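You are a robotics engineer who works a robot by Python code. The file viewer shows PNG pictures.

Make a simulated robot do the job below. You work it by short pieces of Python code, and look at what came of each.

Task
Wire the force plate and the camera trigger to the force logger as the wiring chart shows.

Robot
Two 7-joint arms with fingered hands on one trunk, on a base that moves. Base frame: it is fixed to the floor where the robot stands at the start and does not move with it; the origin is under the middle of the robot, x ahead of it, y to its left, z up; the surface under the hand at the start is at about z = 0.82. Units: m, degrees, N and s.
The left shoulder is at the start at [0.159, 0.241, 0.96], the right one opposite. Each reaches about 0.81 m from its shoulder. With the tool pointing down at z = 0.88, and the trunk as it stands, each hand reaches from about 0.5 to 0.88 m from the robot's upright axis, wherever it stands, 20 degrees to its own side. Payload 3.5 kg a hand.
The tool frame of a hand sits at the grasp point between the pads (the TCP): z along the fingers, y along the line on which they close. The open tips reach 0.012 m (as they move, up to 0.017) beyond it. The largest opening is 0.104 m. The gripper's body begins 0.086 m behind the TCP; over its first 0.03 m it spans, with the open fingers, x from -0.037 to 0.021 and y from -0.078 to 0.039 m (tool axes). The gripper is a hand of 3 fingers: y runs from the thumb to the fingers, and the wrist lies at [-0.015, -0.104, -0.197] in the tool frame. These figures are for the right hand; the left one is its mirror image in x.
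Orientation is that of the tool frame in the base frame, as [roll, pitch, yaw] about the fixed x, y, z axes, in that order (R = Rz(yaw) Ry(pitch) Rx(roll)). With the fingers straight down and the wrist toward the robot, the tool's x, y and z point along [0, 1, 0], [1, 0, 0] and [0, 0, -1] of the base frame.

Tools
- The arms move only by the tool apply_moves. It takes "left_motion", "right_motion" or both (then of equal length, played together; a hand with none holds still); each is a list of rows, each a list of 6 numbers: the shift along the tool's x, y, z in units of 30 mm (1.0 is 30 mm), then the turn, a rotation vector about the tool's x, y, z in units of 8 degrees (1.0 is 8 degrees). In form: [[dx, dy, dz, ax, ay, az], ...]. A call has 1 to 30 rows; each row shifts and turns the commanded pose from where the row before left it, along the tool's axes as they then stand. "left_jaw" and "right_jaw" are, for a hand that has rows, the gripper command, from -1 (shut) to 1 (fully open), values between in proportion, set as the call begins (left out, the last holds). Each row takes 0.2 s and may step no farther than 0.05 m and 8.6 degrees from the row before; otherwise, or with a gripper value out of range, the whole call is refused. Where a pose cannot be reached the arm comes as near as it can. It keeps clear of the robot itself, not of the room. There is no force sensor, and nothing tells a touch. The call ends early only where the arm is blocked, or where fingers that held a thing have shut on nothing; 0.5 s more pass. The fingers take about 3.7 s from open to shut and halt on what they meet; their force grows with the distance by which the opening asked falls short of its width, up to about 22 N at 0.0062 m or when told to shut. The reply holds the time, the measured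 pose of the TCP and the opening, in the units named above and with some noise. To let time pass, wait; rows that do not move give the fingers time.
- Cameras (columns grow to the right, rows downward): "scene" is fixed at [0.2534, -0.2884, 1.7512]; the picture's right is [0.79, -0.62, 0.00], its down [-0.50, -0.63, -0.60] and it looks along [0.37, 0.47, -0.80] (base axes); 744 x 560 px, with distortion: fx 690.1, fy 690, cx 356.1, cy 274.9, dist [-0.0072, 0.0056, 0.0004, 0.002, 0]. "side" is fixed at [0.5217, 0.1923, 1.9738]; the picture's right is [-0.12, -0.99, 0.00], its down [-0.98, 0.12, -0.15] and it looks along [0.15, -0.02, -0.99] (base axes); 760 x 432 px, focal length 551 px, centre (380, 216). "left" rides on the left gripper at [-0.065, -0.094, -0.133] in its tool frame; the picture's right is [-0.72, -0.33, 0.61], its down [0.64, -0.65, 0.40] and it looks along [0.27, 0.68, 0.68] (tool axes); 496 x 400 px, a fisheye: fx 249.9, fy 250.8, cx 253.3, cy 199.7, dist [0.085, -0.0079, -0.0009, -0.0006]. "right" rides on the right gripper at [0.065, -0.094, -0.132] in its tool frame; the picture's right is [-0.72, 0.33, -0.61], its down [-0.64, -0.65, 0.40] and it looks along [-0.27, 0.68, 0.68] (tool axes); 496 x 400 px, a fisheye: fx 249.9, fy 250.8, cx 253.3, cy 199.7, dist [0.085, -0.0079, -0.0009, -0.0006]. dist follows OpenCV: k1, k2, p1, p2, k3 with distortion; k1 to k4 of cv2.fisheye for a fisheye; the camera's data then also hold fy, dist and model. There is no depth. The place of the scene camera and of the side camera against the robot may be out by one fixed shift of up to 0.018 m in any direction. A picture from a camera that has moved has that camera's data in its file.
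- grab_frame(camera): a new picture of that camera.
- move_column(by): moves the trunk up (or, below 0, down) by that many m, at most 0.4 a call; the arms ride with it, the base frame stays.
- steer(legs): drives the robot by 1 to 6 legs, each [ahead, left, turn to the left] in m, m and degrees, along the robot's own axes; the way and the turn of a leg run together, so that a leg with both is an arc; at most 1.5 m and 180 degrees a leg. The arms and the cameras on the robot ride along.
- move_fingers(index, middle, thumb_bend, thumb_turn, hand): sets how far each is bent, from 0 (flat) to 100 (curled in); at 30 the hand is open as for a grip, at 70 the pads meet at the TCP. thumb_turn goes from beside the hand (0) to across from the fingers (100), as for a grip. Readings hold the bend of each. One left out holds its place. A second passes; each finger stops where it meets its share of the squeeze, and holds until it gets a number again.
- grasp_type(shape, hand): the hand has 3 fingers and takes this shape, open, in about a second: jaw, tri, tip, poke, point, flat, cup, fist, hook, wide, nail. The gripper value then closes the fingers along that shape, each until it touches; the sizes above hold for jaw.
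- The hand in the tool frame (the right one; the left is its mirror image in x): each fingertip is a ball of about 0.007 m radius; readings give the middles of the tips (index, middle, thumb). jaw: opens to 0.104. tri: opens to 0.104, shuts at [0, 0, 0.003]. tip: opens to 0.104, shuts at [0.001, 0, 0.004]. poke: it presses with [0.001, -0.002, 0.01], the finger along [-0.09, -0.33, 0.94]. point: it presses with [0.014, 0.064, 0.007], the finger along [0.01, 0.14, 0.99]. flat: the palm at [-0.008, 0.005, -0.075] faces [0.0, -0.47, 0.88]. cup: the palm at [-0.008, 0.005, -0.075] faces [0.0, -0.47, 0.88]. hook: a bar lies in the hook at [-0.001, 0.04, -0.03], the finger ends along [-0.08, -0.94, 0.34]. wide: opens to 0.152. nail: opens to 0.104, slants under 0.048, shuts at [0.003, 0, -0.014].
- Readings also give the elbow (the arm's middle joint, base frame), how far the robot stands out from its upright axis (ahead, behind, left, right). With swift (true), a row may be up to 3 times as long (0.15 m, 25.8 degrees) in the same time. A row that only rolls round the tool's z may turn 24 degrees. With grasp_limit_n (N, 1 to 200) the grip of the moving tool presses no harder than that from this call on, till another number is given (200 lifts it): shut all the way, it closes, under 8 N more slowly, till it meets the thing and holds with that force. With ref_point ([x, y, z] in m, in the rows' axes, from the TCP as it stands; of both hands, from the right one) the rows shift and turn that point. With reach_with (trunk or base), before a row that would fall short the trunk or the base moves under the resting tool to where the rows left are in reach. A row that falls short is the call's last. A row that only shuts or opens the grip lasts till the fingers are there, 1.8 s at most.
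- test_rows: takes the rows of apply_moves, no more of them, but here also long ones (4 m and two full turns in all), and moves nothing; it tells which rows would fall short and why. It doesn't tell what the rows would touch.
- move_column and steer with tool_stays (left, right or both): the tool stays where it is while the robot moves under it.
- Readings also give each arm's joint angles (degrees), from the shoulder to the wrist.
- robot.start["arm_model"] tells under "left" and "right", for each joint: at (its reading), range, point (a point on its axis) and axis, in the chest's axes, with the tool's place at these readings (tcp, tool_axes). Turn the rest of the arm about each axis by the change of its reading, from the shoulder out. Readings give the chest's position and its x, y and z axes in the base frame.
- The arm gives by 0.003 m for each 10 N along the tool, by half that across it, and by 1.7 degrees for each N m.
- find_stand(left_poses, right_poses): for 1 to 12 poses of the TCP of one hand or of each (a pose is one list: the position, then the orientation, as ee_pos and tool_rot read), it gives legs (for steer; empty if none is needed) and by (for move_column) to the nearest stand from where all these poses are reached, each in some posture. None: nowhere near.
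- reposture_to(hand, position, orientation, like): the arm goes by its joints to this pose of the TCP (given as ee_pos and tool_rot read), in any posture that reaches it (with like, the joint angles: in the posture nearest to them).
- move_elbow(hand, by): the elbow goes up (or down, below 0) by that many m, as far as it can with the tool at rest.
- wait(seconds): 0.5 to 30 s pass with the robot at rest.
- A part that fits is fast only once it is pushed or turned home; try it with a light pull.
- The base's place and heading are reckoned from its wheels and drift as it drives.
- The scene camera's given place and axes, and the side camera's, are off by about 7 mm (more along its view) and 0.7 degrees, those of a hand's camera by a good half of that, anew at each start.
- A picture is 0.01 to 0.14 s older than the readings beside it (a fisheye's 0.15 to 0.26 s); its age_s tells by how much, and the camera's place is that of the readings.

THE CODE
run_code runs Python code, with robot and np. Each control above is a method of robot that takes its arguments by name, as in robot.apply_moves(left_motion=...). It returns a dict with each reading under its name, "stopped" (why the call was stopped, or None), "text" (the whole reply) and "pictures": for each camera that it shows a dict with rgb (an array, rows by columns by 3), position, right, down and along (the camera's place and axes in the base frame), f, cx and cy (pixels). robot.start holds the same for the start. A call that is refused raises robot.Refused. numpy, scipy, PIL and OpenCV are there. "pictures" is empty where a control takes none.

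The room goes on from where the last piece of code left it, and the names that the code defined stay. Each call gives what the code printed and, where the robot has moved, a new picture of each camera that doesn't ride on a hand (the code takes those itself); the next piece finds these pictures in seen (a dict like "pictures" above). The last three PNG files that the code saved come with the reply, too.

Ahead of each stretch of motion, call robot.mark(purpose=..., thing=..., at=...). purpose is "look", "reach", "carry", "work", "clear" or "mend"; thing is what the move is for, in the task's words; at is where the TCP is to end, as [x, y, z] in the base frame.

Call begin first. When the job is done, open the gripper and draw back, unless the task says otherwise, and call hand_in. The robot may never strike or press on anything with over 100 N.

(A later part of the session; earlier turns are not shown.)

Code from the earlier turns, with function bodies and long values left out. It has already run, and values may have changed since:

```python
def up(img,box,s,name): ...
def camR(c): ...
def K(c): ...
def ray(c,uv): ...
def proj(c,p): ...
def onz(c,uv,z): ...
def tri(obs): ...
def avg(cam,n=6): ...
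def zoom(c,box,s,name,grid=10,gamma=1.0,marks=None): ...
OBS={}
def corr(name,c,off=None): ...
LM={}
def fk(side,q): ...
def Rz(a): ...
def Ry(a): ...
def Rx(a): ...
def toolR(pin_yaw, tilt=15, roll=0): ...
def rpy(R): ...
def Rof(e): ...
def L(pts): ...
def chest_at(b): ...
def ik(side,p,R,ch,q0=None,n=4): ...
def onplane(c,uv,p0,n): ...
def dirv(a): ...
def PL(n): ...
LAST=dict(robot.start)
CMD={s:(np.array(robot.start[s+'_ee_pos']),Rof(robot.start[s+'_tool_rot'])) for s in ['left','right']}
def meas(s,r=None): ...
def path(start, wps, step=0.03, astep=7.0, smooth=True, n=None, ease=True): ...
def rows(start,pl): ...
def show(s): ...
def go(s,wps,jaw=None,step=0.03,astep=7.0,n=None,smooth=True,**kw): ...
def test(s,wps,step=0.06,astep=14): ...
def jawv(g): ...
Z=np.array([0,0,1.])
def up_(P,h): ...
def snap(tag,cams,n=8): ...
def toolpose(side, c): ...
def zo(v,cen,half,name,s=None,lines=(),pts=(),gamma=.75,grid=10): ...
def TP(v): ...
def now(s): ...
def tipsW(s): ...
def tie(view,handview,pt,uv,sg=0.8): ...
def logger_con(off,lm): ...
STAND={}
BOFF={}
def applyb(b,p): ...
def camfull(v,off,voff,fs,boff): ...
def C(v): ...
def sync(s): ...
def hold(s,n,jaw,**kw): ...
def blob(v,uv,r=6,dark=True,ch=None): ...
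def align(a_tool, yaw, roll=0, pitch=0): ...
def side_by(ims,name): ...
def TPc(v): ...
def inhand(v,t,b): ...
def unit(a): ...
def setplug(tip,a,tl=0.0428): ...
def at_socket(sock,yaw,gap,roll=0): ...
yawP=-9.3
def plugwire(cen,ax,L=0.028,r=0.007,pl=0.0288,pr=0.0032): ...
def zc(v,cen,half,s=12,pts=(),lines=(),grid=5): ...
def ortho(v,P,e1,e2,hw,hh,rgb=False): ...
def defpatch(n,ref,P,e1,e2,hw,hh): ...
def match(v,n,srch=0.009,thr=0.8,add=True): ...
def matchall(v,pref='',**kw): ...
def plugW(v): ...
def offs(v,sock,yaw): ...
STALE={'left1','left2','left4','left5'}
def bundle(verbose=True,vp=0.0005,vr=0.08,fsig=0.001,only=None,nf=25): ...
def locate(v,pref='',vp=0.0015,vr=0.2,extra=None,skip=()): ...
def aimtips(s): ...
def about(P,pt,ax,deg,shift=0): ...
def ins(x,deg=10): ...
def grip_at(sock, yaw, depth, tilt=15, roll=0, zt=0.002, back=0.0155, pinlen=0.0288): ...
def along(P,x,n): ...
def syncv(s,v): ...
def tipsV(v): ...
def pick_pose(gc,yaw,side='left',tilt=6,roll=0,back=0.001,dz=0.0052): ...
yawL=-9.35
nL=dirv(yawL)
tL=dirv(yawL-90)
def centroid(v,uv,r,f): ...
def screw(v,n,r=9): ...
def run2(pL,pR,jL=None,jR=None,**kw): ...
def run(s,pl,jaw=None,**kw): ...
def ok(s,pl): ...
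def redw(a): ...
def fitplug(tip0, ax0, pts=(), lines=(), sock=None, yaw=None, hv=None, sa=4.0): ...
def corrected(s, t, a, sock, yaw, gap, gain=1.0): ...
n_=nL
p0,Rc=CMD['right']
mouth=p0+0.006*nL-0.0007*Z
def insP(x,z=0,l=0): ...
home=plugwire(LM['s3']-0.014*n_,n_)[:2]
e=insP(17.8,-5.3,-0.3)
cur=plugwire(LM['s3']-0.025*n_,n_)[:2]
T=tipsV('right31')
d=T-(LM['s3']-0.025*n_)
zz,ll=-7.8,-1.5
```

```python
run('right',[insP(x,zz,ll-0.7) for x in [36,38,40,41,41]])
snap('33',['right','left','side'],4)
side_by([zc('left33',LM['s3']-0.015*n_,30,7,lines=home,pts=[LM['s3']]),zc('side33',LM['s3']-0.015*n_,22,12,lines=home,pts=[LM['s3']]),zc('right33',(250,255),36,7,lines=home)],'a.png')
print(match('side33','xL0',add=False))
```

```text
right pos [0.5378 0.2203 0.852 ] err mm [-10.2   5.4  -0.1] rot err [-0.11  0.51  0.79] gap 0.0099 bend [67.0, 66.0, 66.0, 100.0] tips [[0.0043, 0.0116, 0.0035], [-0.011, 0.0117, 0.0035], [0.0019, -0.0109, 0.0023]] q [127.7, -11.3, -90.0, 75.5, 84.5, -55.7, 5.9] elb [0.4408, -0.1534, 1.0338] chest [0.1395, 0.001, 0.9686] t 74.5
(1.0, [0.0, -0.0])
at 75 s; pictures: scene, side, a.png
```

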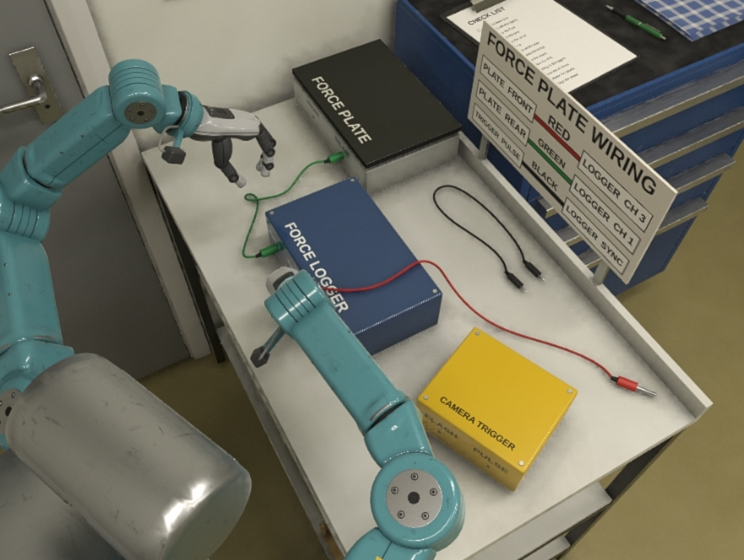

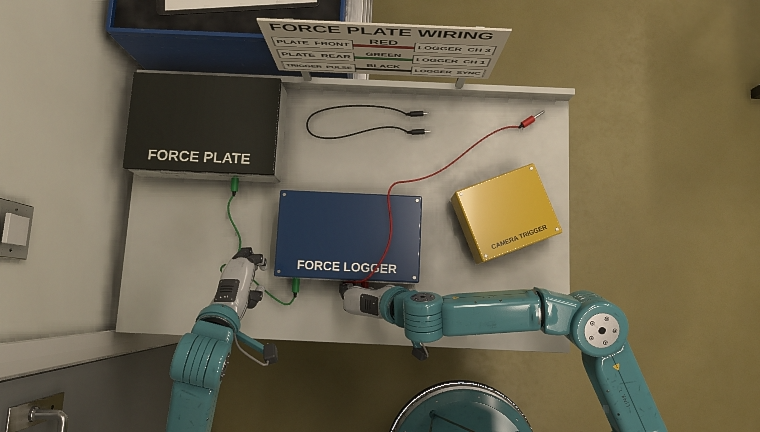

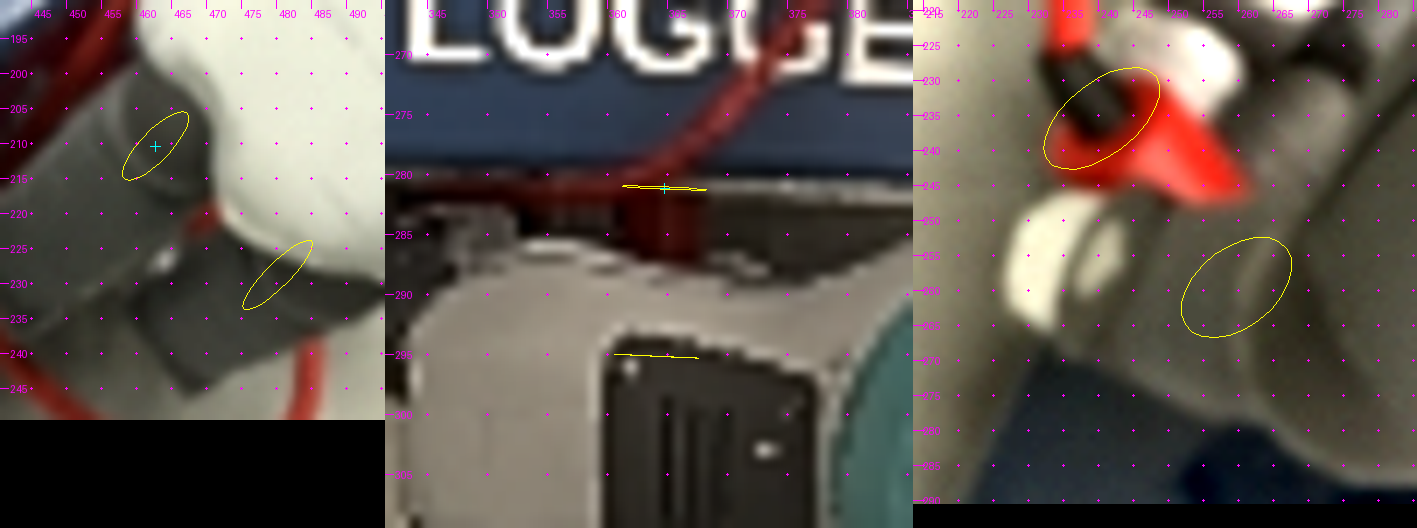

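```python
run('right',[insP(x,zz,ll-0.7) for x in [42.5,43.5,43.5]])
robot.mark(purpose='work',thing='light pull on red plug in LOGGER CH 3',at=[float(v) for v in insP(28,zz,ll)[0]])
run('right',[insP(x,zz,ll) for x in [38,33,30,28,28,28]])
snap('34',['right','left','side','scene'],6)
locate('right34','yLS',extra={'sS':blob('right34',LM['sS'],7,ch=2)})
side_by([zc('left34',LM['s3']-0.015*n_,30,7,lines=home,pts=[LM['s3']]),zc('side34',LM['s3']-0.015*n_,22,12,lines=home,pts=[LM['s3']]),zc('right34',(250,255),36,7,lines=home)],'a.png')
side_by([zc('side34',(531,120),22,14),zc('scene34',(634,386),26,12)],'b.png')
```

```text
right pos [0.5381 0.2206 0.8518] err mm [-12.3   6.1  -0.3] rot err [-0.08  0.71  0.89] gap 0.01 bend [68.0, 67.0, 66.0, 100.0] tips [[0.0043, 0.0116, 0.0035], [-0.011, 0.0117, 0.0035], [0.0019, -0.0109, 0.0023]] q [127.5, -11.4, -90.0, 75.1, 84.6, -55.7, 5.5] elb [0.4396, -0.1526, 1.0321] chest [0.1382, -0.0007, 0.9674] t 75.2
right pos [0.5378 0.218  0.8518] err mm [ 2.5  0.3 -0.3] rot err [-0.28  0.03 -0.14] gap 0.0095 bend [68.0, 66.0, 66.0, 100.0] tips [[0.0074, 0.0104, 0.0033], [-0.0099, 0.0138, 0.0027], [0.0008, -0.0113, 0.0023]] q [129.0, -11.4, -91.3, 76.7, 83.9, -55.1, 8.5] elb [0.4371, -0.1548, 1.0418] chest [0.1409, 0.0007, 0.968] t 76.5
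right34 ['sS'] cost 0.6 fit-reported [-0.5  1.6 -0.3] [0.08 0.   0.01]
at 77 s; pictures: scene, side, a.png, b.png
```

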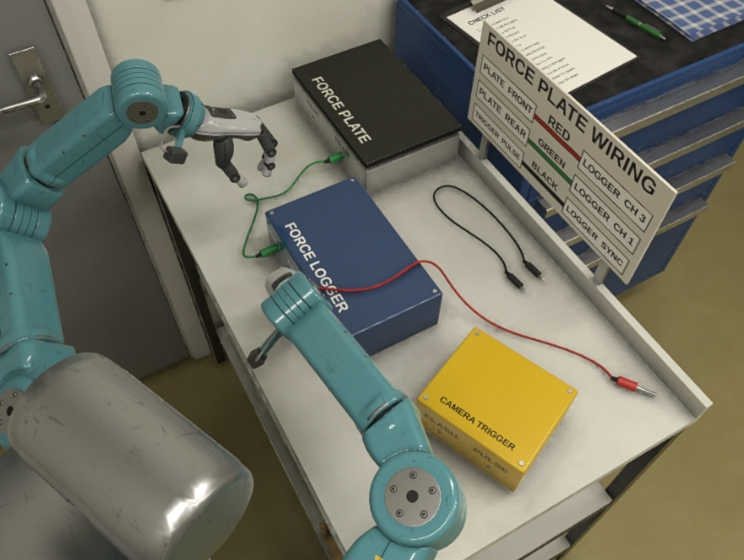

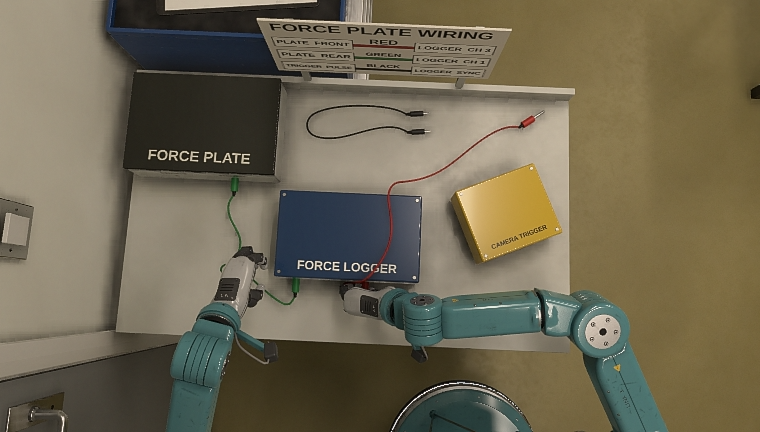

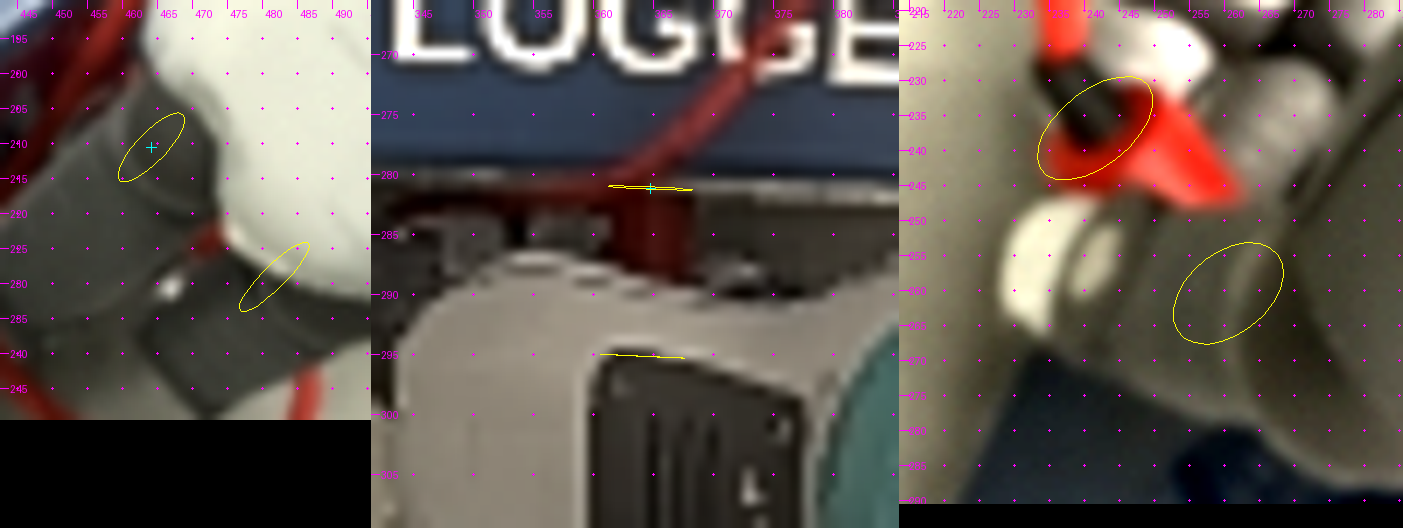

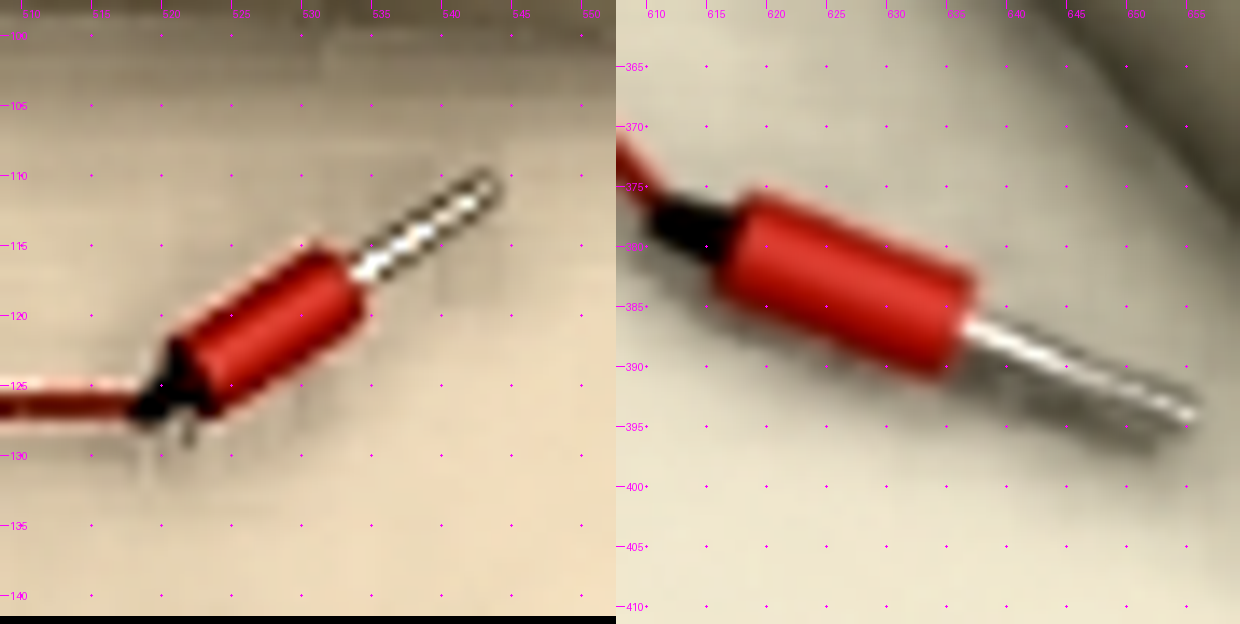

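```python
rc,er_=tri([(C('side34'),(527.8,121.0)),(C('scene34'),(626.5,383.2))]); rt,er2=tri([(C('side34'),(544.2,110.3)),(C('scene34'),(656.2,394.4))]); print(rc,er_,rt,er2)
rc=(onz(C('side34'),(527.8,121.0),0.8279)+onz(C('scene34'),(626.5,383.2),0.8279))/2; rt=(onz(C('side34'),(544.2,110.3),0.8279)+onz(C('scene34'),(656.2,394.4),0.8279))/2
yawr=np.degrees(np.arctan2(*(rt-rc)[1::-1])); print(rc,yawr)
pr=pick_pose(rc,yawr,roll=-1)
jobs=[('left',pr,[119,-15,-90,45,66,-63,78]),('left',up_(pr,0.05),[119,-15,-90,45,66,-63,78]),('left',grip_at(LM['sF'],yawP,0.04,8,0),[114,61,-76,71,49,-87,92]),('left',grip_at(LM['sF'],yawP,-0.03,8,0),[114,61,-76,71,49,-87,92])]
edge=lambda b:(np.array([0.368,-0.179])-np.array(b[:2]))@nL[:2]
for b in [(0.1,0,-10),(0.1,-0.05,-10),(0.09,-0.08,-10),(0.09,-0.1,-5),(0.08,-0.05,-15),(0.08,0,-20),(0.1,0,-20),(0.1,0.05,-20),(0.1,0.05,-25),(0.11,0.1,-25),(0.11,0.1,-30)]:
    print(b,round(edge(b),3),[(lambda r:(int(r[0]),int(r[1][1]),int(r[1][3]),int(r[1][5])))(ik(s,*P_,chest_at(b),q0=q,n=1)) for s,P_,q in jobs])
def PLs(P_): return [float(x) for x in np.r_[P_[0],rpy(P_[1])]]
print(robot.find_stand(left_poses=[PLs(j[1]) for j in jobs])['text'])
print(LAST['stands out'],LAST['robot x, y, heading'])
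zoom(C('side34'),(330,300,640,432),4,'a.png',grid=20,gamma=.6)
zoom(C('left0'),(330,200,496,400),5,'b.png',grid=20,gamma=.6)
zoom(C('scene0'),(0,280,400,560),3,'c.png',grid=20,gamma=.6)
```

```text
[ 0.8546122  -0.16889102  0.82831085] [array([-0.,  0.]), array([ 0., -0.])] [ 0.87418006 -0.20786115  0.82846425] [array([ 0. , -0.1]), array([-0.1,  0. ])]
[ 0.85480073 -0.16893395  0.8279    ] -63.23476596704606
(0.1, 0, -10) 0.294 [(11, -23, 16, -79), (16, -23, 15, -82), (0, 66, 55, -90), (0, 82, 77, -95)]
(0.1, -0.05, -10) 0.285 [(0, -9, 37, -85), (0, -13, 28, -87), (0, 61, 37, -83), (0, 80, 64, -89)]
(0.09, -0.08, -10) 0.29 [(0, -3, 44, -85), (0, -5, 38, -87), (7, 52, 11, -70), (0, 75, 51, -84)]
(0.09, -0.1, -5) 0.287 [(0, -12, 33, -82), (0, -17, 20, -84), (19, 46, 11, -68), (0, 64, 40, -81)]
(0.08, -0.05, -15) 0.305 [(0, 1, 44, -85), (0, -2, 37, -88), (0, 60, 20, -76), (0, 83, 58, -87)]
(0.08, 0, -20) 0.313 [(0, 0, 39, -87), (0, -3, 31, -88), (0, 77, 50, -88), (0, 94, 72, -90)]
(0.1, 0, -20) 0.294 [(0, 4, 50, -89), (0, 1, 44, -91), (0, 82, 58, -90), (0, 99, 77, -90)]
(0.1, 0.05, -20) 0.302 [(0, -18, 11, -82), (6, -18, 11, -85), (0, 84, 70, -95), (0, 99, 88, -96)]
(0.1, 0.05, -25) 0.302 [(0, 3, 44, -90), (0, 0, 37, -92), (0, 92, 71, -93), (0, 107, 87, -93)]
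(0.11, 0.1, -25) 0.3 [(3, -17, 11, -83), (8, -17, 11, -86), (0, 94, 83, -99), (0, 108, 99, -100)]
(0.11, 0.1, -30) 0.3 [(0, 3, 41, -91), (0, -1, 33, -93), (0, 102, 83, -96), (0, 116, 98, -98)]
legs: [[0.15, 0.15, 0.0], [0.0, 0.0, -60.0]]
by: 0.0
[0.638, 0.24, 0.586, 0.303] [-0.0008, -0.0008, 0.1]
at 77 s; pictures: scene, side, a.png, b.png, c.png
```

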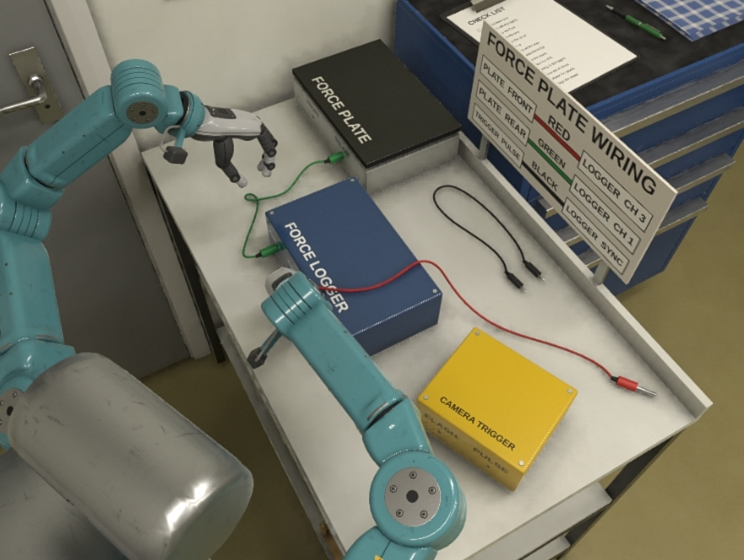

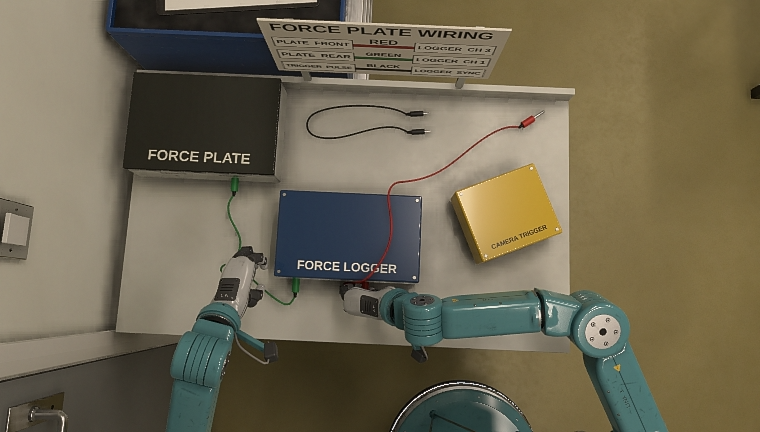

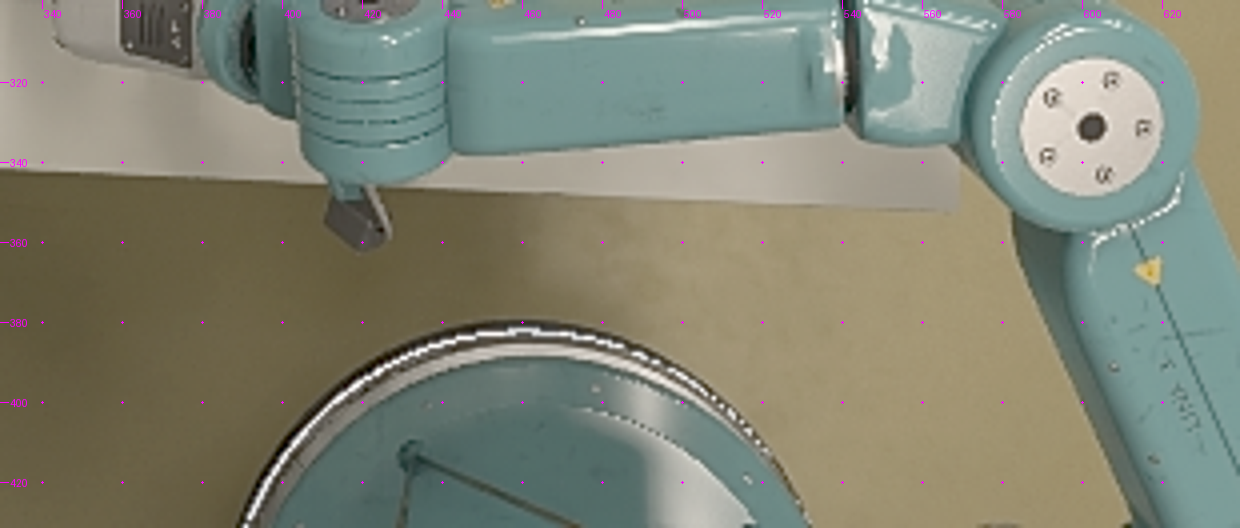

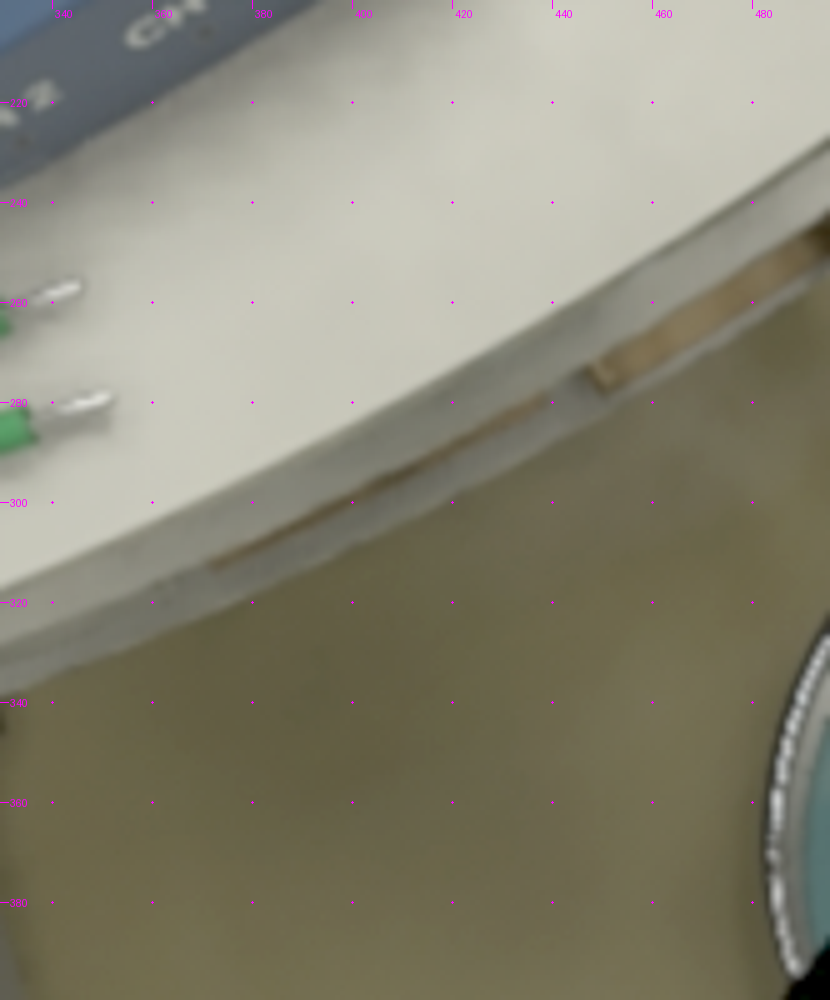

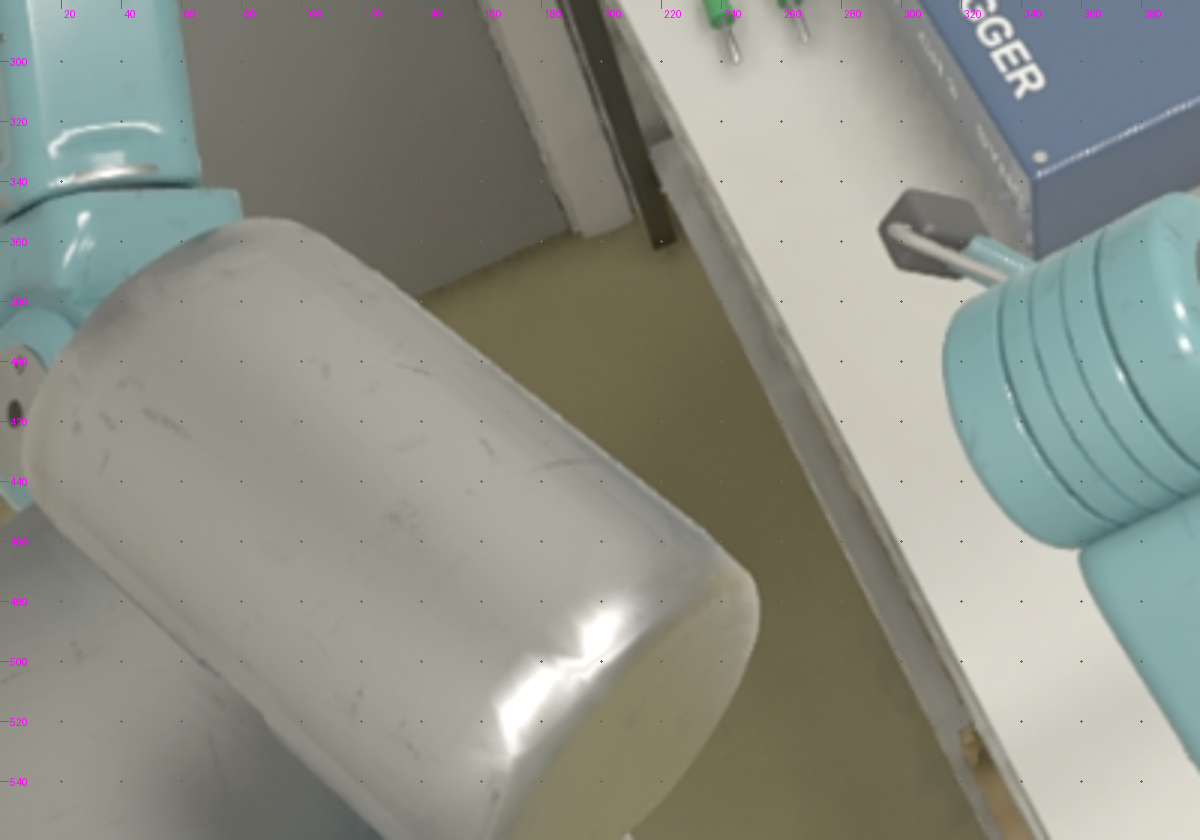

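```python
for uv in [(305,318),(370,378),(346,271),(380,329),(256,147)]: print(np.round(onz(C('right0'),uv,0),2))
print(np.round(onz(C('side0'),(753,93),0),2))
s0=insP(30,zz,ll); parkR=(np.array([0.50,-0.22,1.02]),toolR(-85,8,5))
pl=[s0,s0]+path(s0,[up_(along(s0,-4,n_),0.03),up_(along(s0,-25,n_),0.10)],step=0.018)
pl+=path(pl[-1],[(np.array([0.49,0.13,1.0]),toolR(-25,12,0)),parkR],step=0.035)
if ok('right',pl):
    robot.mark(purpose='clear',thing='red plug in LOGGER CH 3',at=[float(v) for v in parkR[0]])
    run('right',pl,jaw=jawv(0.021))
    snap('35',['right','left','side','scene'],6); locate('left35','xL,yL')
    side_by([zc(v,LM['s3']-0.015*n_,20,11,lines=home,pts=[LM['s3']]) for v in ['left35','side35','scene35']],'a.png')
    h1=plugwire(LM['s1']-0.014*n_,n_)[:2]
    side_by([zc(v,LM['s1']-0.015*n_,20,11,lines=h1,pts=[LM['s1']]) for v in ['left35','side35','scene35']],'b.png')
    zoom(C('right35'),(0,0,496,400),2.5,'c.png',grid=50,gamma=.8,marks=proj(C('right35'),[LM[n] for n in ['sP','Tnl','Tnr','Tfl','Tfr','Lfr','Lnr']]))
```

```text
[ 1.1  -1.31  0.  ]
[ 0.93 -2.34  0.  ]
[ 1.76 -1.72  0.  ]
[ 1.47 -2.45  0.  ]
[ 2.16 -0.36  0.  ]
[ 1.1  -1.28 -0.  ]
right 23 every row is in reach
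right pos [ 0.4979 -0.2183  1.0202] err mm [-2.1  1.7  0.2] rot err [ 0.07  0.05 -0.3 ] gap 0.022 bend [62.0, 62.0, 62.0, 100.0] tips [[0.006, 0.0179, 0.0039], [-0.0109, 0.0177, 0.0043], [0.0, -0.0192, 0.0023]] q [156.5, 53.2, -84.3, 122.3, 93.2, -98.2, 61.0] elb [0.3028, -0.4653, 1.1031] chest [0.1389, 0.0001, 0.9682] t 81.6
left35 ['xL0', 'xL1', 'xL2', 'yL2', 'yL3', 'yL1'] cost 0.7 fit-reported [-0.4  1.1 -1. ] [-0.12 -0.06  0.01]
at 82 s; pictures: scene, side, a.png, b.png, c.png
```

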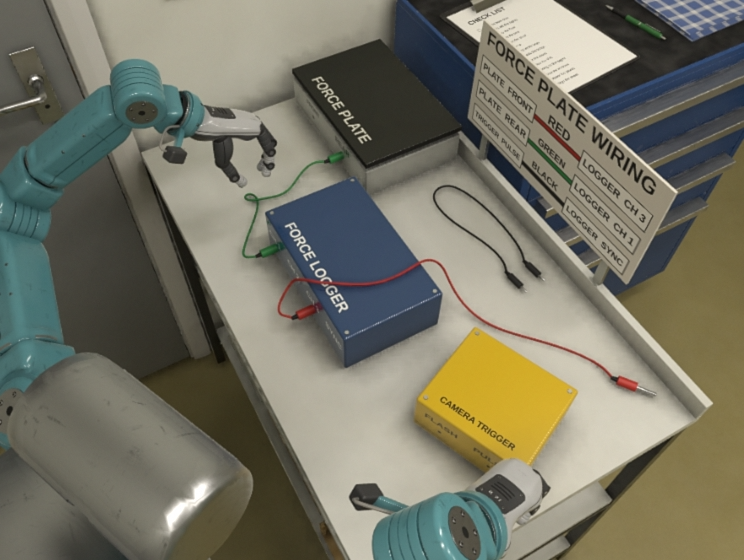

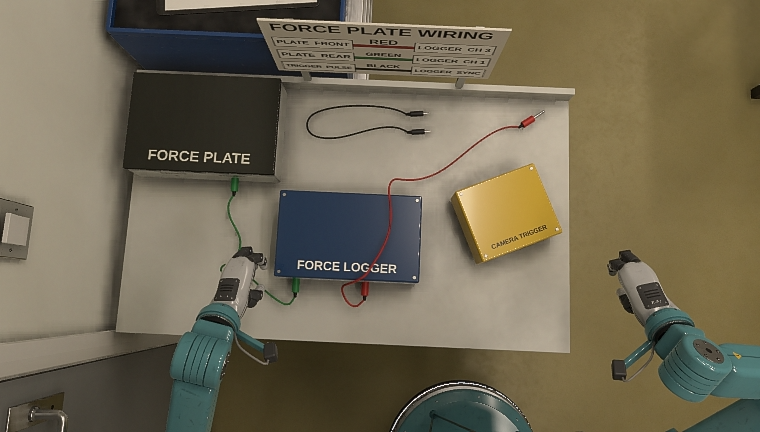

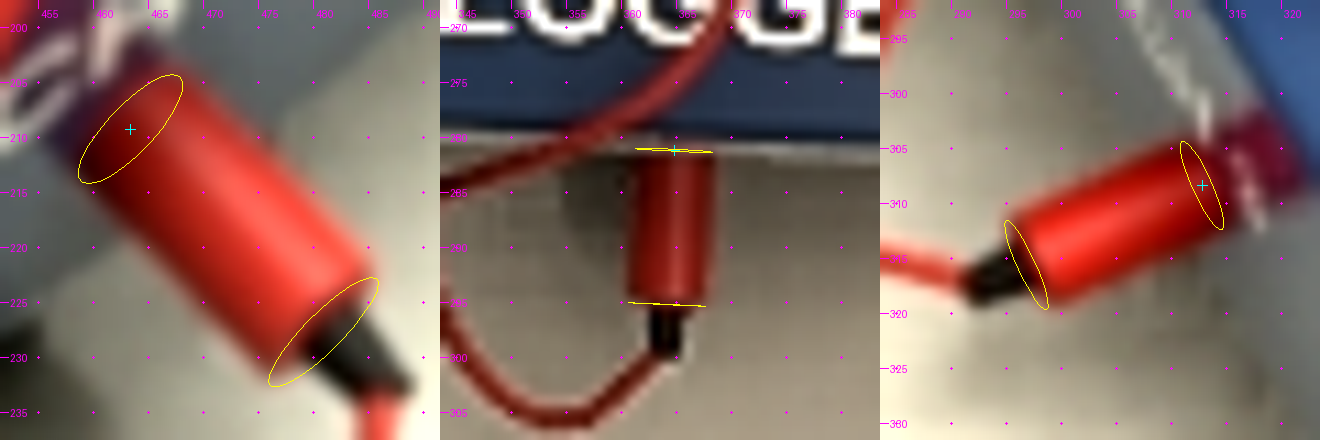

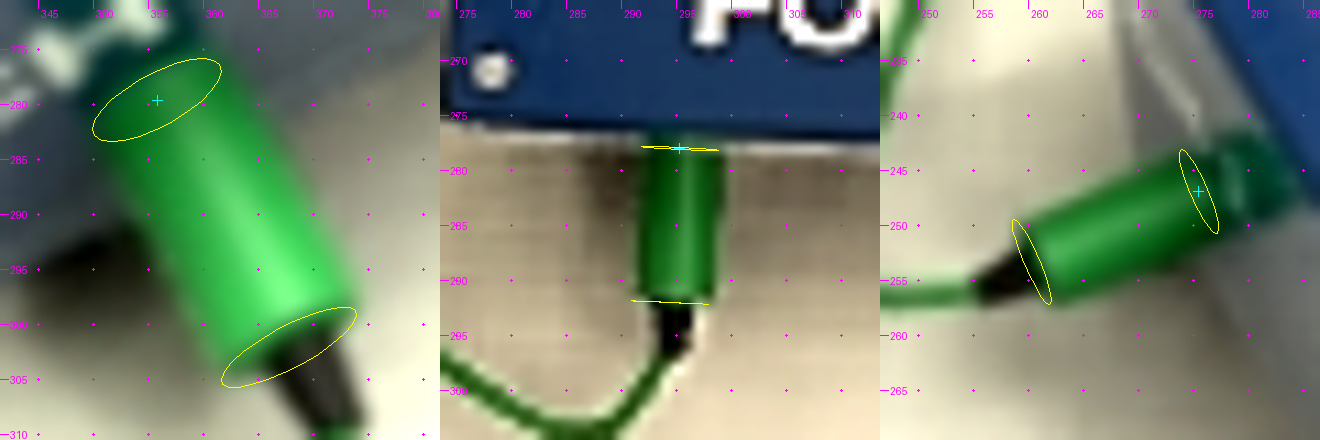

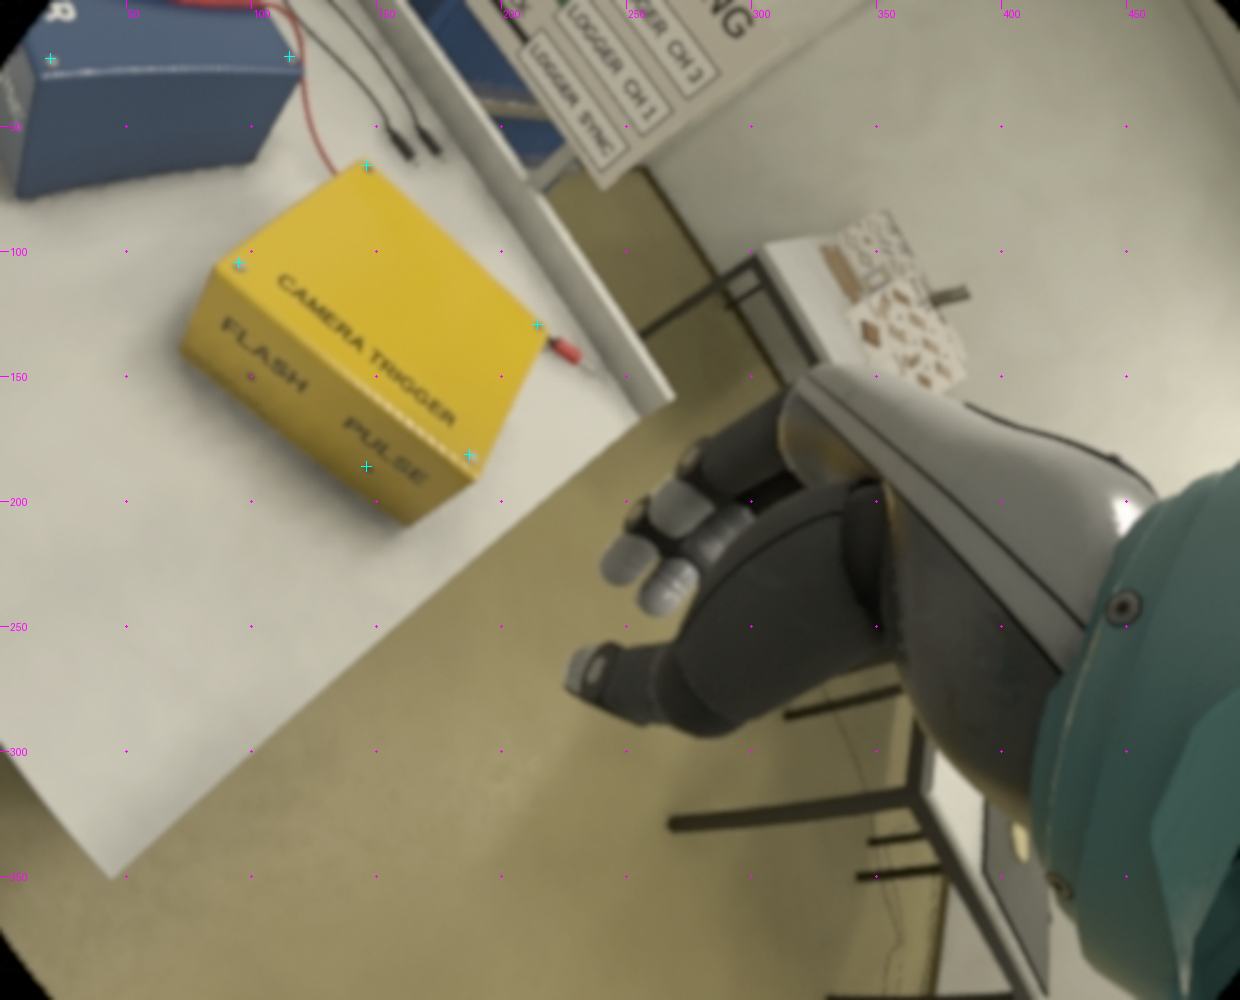

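```python
for v in ['left27','left28','left29','left30','left31','right28','right31','right34']: OBS.pop(v,None)
STALE.add('right35')
ex={n:blob('right35',LM[n],4,dark=False,ch=2) for n in ['Tnl','Tnr']}; ex['Lnr']=blob('right35',LM['Lnr'],4,dark=False,ch=0); ex['sP']=blob('right35',LM['sP'],4,ch=0); print(ex,proj(C('right35'),[LM[n] for n in ex]))
locate('right35','xT',extra=ex,vp=0.003,vr=0.4)
t=LM['Tnr']-LM['Tnl']+LM['Tfr']-LM['Tfl']; tT=unit(t*[1,1,0]); nT=np.cross(Z,tT); yawT=np.degrees(np.arctan2(nT[1],nT[0])); print(yawT)
defpatch('yTP','right35',LM['sP']+0.0185*Z,tT,-Z,0.031,0.009); defpatch('yTF','right35',LM['sP']+0.0185*Z-0.075*tT,tT,-Z,0.031,0.009)
for v in ['scene24','right0']: matchall(v,'yT')
OBS['scene24']['sP']=(487.7,466.05); OBS['scene0'].pop('sP')
bundle(vp=0.001,vr=0.12,only=['s','yT','T'])
print('sP rel',(LM['sP']-(LM['Tnr']+LM['Tnl'])/2)@nT,(LM['sP']-(LM['Tnr']+LM['Tnl'])/2)@tT,(LM['sS']-(LM['Lnr']+LM['Lnl'])/2)@nL)
robot.mark(purpose='reach',thing='red lead, second plug (base moves nearer)',at=[float(v) for v in rc])
r=robot.steer(legs=[[0.095,0.012,-20]]); LAST.update(r); print(r['text'])
sync('left');sync('right')
CUR=1; BOFF[1]=np.zeros(6)
_snap=snap
def snap(tag,cams,n=8):
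    _snap(tag,cams,n)
    for c in cams: STAND[c+tag]=CUR
snap('36',['left','side','scene'],6)
zoom(C('left36'),(0,0,496,400),2.5,'c.png',grid=50,gamma=.8,marks=proj(C('left36'),[LM[n] for n in ['Tnl','Tnr','Tfl','Tfr','Lfr','b1c','b2c']]+[rc]))
```

```text
{'Tnl': (np.float64(96.42), np.float64(105.74)), 'Tnr': (np.float64(188.61), np.float64(182.24)), 'Lnr': (np.float64(20.46), np.float64(24.15)), 'sP': (np.float64(147.1), np.float64(187.21))} [[ 95.00964433 104.47888802]
 [187.36943688 181.21704096]
 [ 19.64656625  22.9222446 ]
 [146.12030427 186.11331474]]
right35 ['Tnl', 'Tnr', 'Lnr', 'sP', 'xT0', 'xT1'] cost 2.1 fit-reported [-0.2  1.5 -0.3] [ 0.12 -0.06  0.08]
13.537518681630456
scene24 {'yTP': (0.97, [0.5, -1.5]), 'yTF': (0.98, [0.5, -1.1])}
right0 {'yTP': (0.94, [0.1, -0.3]), 'yTF': (0.95, [0.2, -0.2])}
cost 76.5
scene [ -0.4  -2.4 -17. ] [-0.9  -0.32  0.1 ]
side [0.4 1.  3.5] [-0.23  0.06  0.02]
left [ 3.  -1.4  5.3] [ 0.2  -0.25  0.11]
right [ -0.9  -0.6 -11.1] [-0.16  0.09  0.14]
left24 [ 1.2  0.2 -0.3] [ 0.03 -0.06  0.03]
right27 [0.3 0.7 0.1] [0.02 0.04 0.01]
left35 [-0.3  1.  -0.8] [-0.07 -0.04  0.01]
right35 [-0.2  1.3 -0.2] [ 0.14 -0.12  0.07]
Tfl [0.7024 0.0088 0.9003] [0.7 0.5 0.9] {'side0': 0.3, 'scene0': 0.3, 'left0': 0.2, 'right0': 0.2}
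Tfr [ 0.7377 -0.1375  0.9004] [0.8 0.6 0.8] {'side0': 0.2, 'scene0': 0.3, 'left0': 0.3, 'right0': 0.2, 'right24': 0.2}
Tnl [ 0.5763 -0.0219  0.9004] [0.6 0.5 0.8] {'side0': 0.1, 'left0': 0.2, 'right0': 0.2, 'scene24': 0.1, 'right35': 0.3}
Tnr [ 0.6114 -0.1677  0.9002] [0.7 0.6 0.9] {'side0': 0.0, 'scene0': 0.1, 'left0': 0.5, 'right0': 0.2, 'right35': 0.2}
s2 [0.5673 0.2868 0.8518] [0.6 0.4 0.8] {'left0': 0.5, 'left1': 0.0, 'left2': 0.1, 'left3': 0.1, 'left15': 0.1}
s3 [0.5557 0.2176 0.8517] [0.5 0.4 0.8] {'left0': 0.2, 'left1': 0.0, 'left2': 0.1, 'left3': 0.1, 'left15': 0.1, 'right27': 0.5}
sF [0.8187 0.5794 0.8531] [0.9 1.  1.1] {'side0': 0.5, 'scene0': 0.3, 'left1': 0.2, 'left4': 0.2}
sP [ 0.5925 -0.1364  0.8512] [1.  0.6 1.6] {'right0': 0.2, 'scene24': 0.2, 'right35': 0.0}
sR [0.7987 0.4606 0.8532] [0.7 0.7 1. ] {'side0': 0.1, 'scene0': 0.1, 'right0': 0.1, 'left4': 0.2, 'left5': 0.2, 'left6': 0.2}
sS [0.5442 0.1484 0.8517] [0.5 0.5 0.8] {'left1': 0.1, 'left2': 0.0, 'left3': 0.1, 'left15': 0.3, 'right27': 0.1}
yTF [ 0.5755 -0.0635  0.8692] [1.  0.6 1.6] {'right0': 0.1, 'scene24': 0.1, 'right35': 0.1}
yTP [ 0.5933 -0.1365  0.869 ] [1.  0.6 1.5] {'right0': 0.1, 'scene24': 0.1, 'right35': 0.1}
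sP rel -0.01104040225427653 0.04009378728988812 -0.010503742174459544
clock: 83.4
left_ee_pos: [0.7768, 0.1613, 0.9904]
left_tool_rot: [174.9, 7.8, 63.3]
left_finger_gap: 0.0255
left_shape: jaw
left_bend: [61.0, 61.0, 60.0, 100.0]
left_fingertips: [[-0.0058, 0.0193, 0.0035], [0.011, 0.0183, 0.0038], [-0.0007, -0.0201, 0.0035]]
left_joint angles: [144.4, 75.6, -86.0, 97.0, 95.9, -80.9, 21.2]
left_elbow: [0.5098, 0.3974, 1.0205]
right_ee_pos: [0.4811, -0.3863, 1.0189]
right_tool_rot: [175.1, 8.0, 73.2]
right_finger_gap: 0.022
right_shape: jaw
right_bend: [62.0, 62.0, 62.0, 100.0]
right_fingertips: [[0.006, 0.0179, 0.0039], [-0.0109, 0.0177, 0.0043], [0.0, -0.0192, 0.0023]]
right_joint angles: [156.4, 53.1, -84.2, 122.3, 93.1, -98.2, 60.9]
right_elbow: [0.2097, -0.5474, 1.1045]
trunk travel left (down, up): [-0.063, 0.691]
robot x, y, heading: [0.0958, -0.0046, -20.7]
stands out: [0.638, 0.24, 0.586, 0.528]
chest position: [0.2237, -0.0547, 0.9691]
chest axes: [[0.8616, -0.3273, -0.3881], [0.3551, 0.9348, 0.0], [0.3628, -0.1378, 0.9216]]
at 83 s; pictures: scene, side, c.png
```

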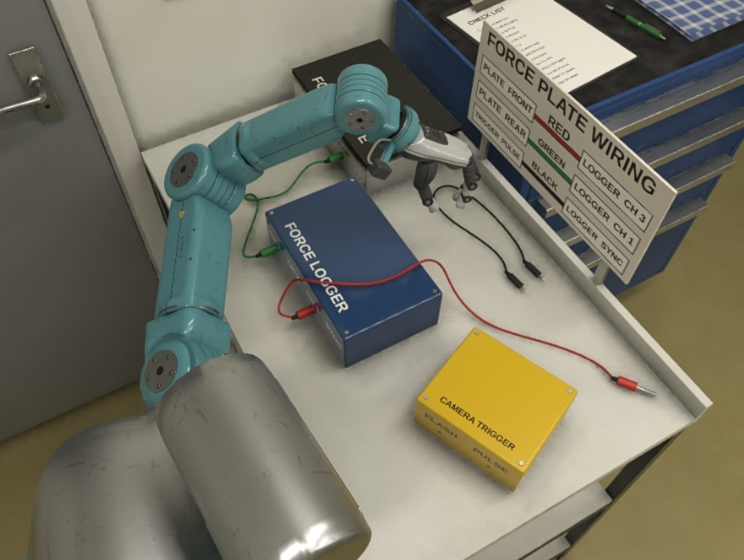

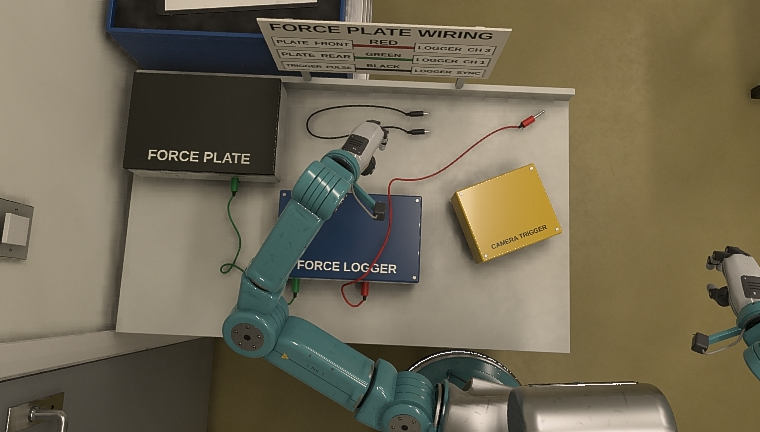

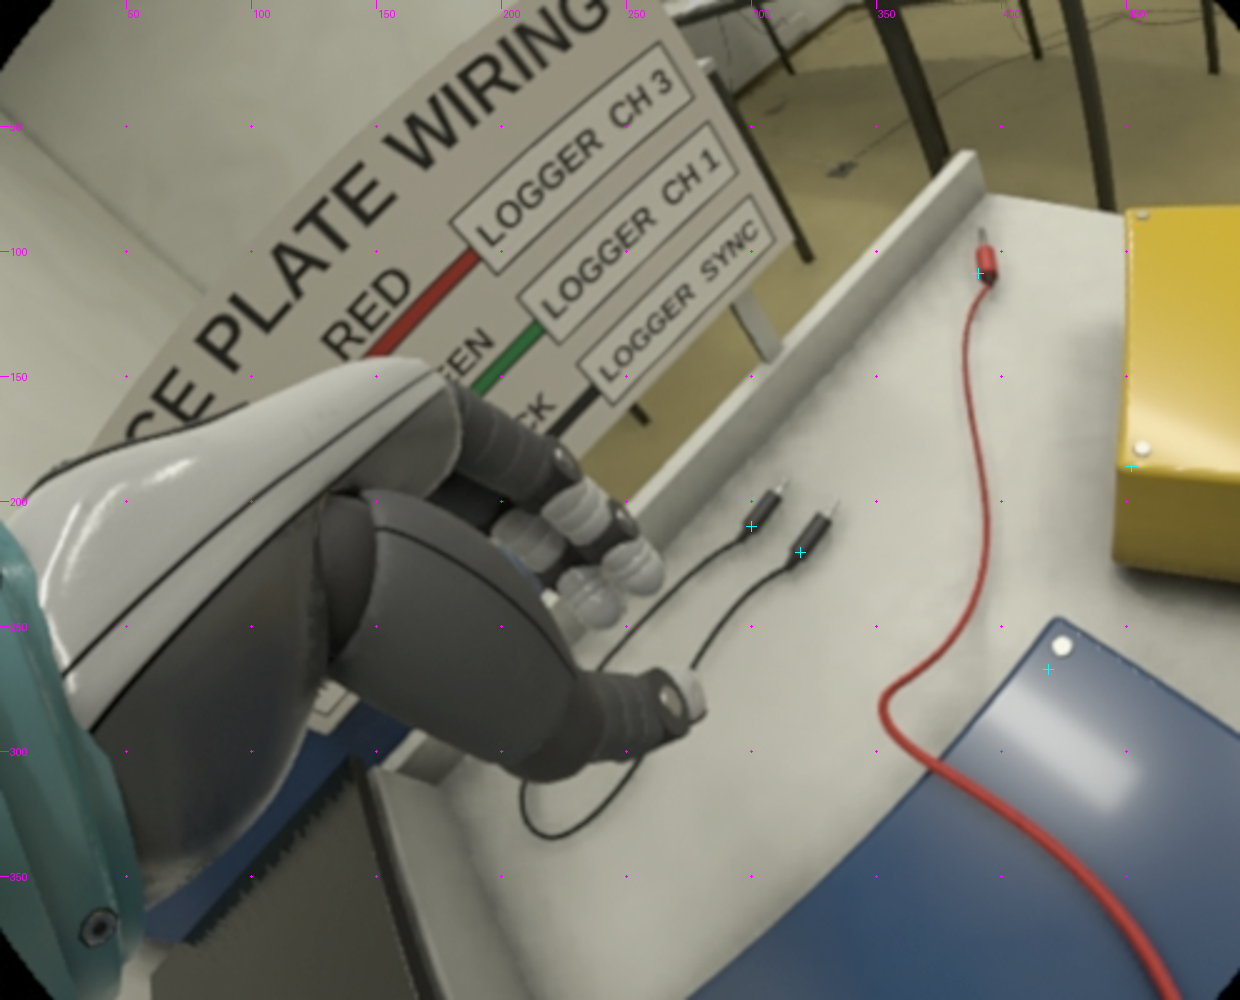

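```python
T=tipsW('left'); print(proj(C('scene36'),T),proj(C('side36'),tipsW('right')))
pr=pick_pose(rc,yawr,roll=-1); hv=up_(pr,0.05); hv=(hv[0]-0.004*dirv(yawr+90),hv[1])
pl=path(CMD['left'],[(np.array([0.79,-0.04,0.985]),toolR(-90,7,10)),(np.array([0.83,-0.165,0.935]),toolR(-68,6,6)),hv],step=0.03)+[hv,hv]
if ok('left',pl):
    robot.mark(purpose='reach',thing='red lead, second plug',at=[float(v) for v in pr[0]])
    run('left',pl)
    snap('37',['left','side','scene','right'],6)
    T=tipsW('left')
    zoom(C('left37'),(0,0,496,400),2.5,'a.png',grid=50,gamma=.8,marks=proj(C('left37'),[LM[n] for n in ['Tfl','Tfr','Lfr','b1c','b2c']]+[rc,rt]))
    zo('left37',rc,50,'b.png',pts=T,lines=plugwire(rc,dirv(yawr)))
    side_by([zc(v,T.mean(0),30,11,pts=T) for v in ['side37','scene37']],'c.png')
```

```text
[[463.46044143 207.00925368]
 [459.46085492 200.1607209 ]
 [436.88381176 210.64675418]] [[713.18798294 267.40932054]
 [723.59395709 269.11076689]
 [714.70275957 289.38601924]]
left 16 every row is in reach
left pos [ 0.8507 -0.1713  0.8832] err mm [-0.1 -1.5  0.1] rot err [ 0.05 -0.09 -0.16] gap 0.0255 bend [61.0, 61.0, 60.0, 100.0] tips [[-0.0058, 0.0193, 0.0035], [0.011, 0.0183, 0.0038], [-0.0007, -0.0201, 0.0035]] q [128.1, 3.2, -96.1, 45.7, 68.4, -90.9, 89.5] elb [0.5947, 0.0505, 1.0375] chest [0.2237, -0.0547, 0.9694] t 86.8
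at 87 s; pictures: scene, side, a.png, b.png, c.png
```

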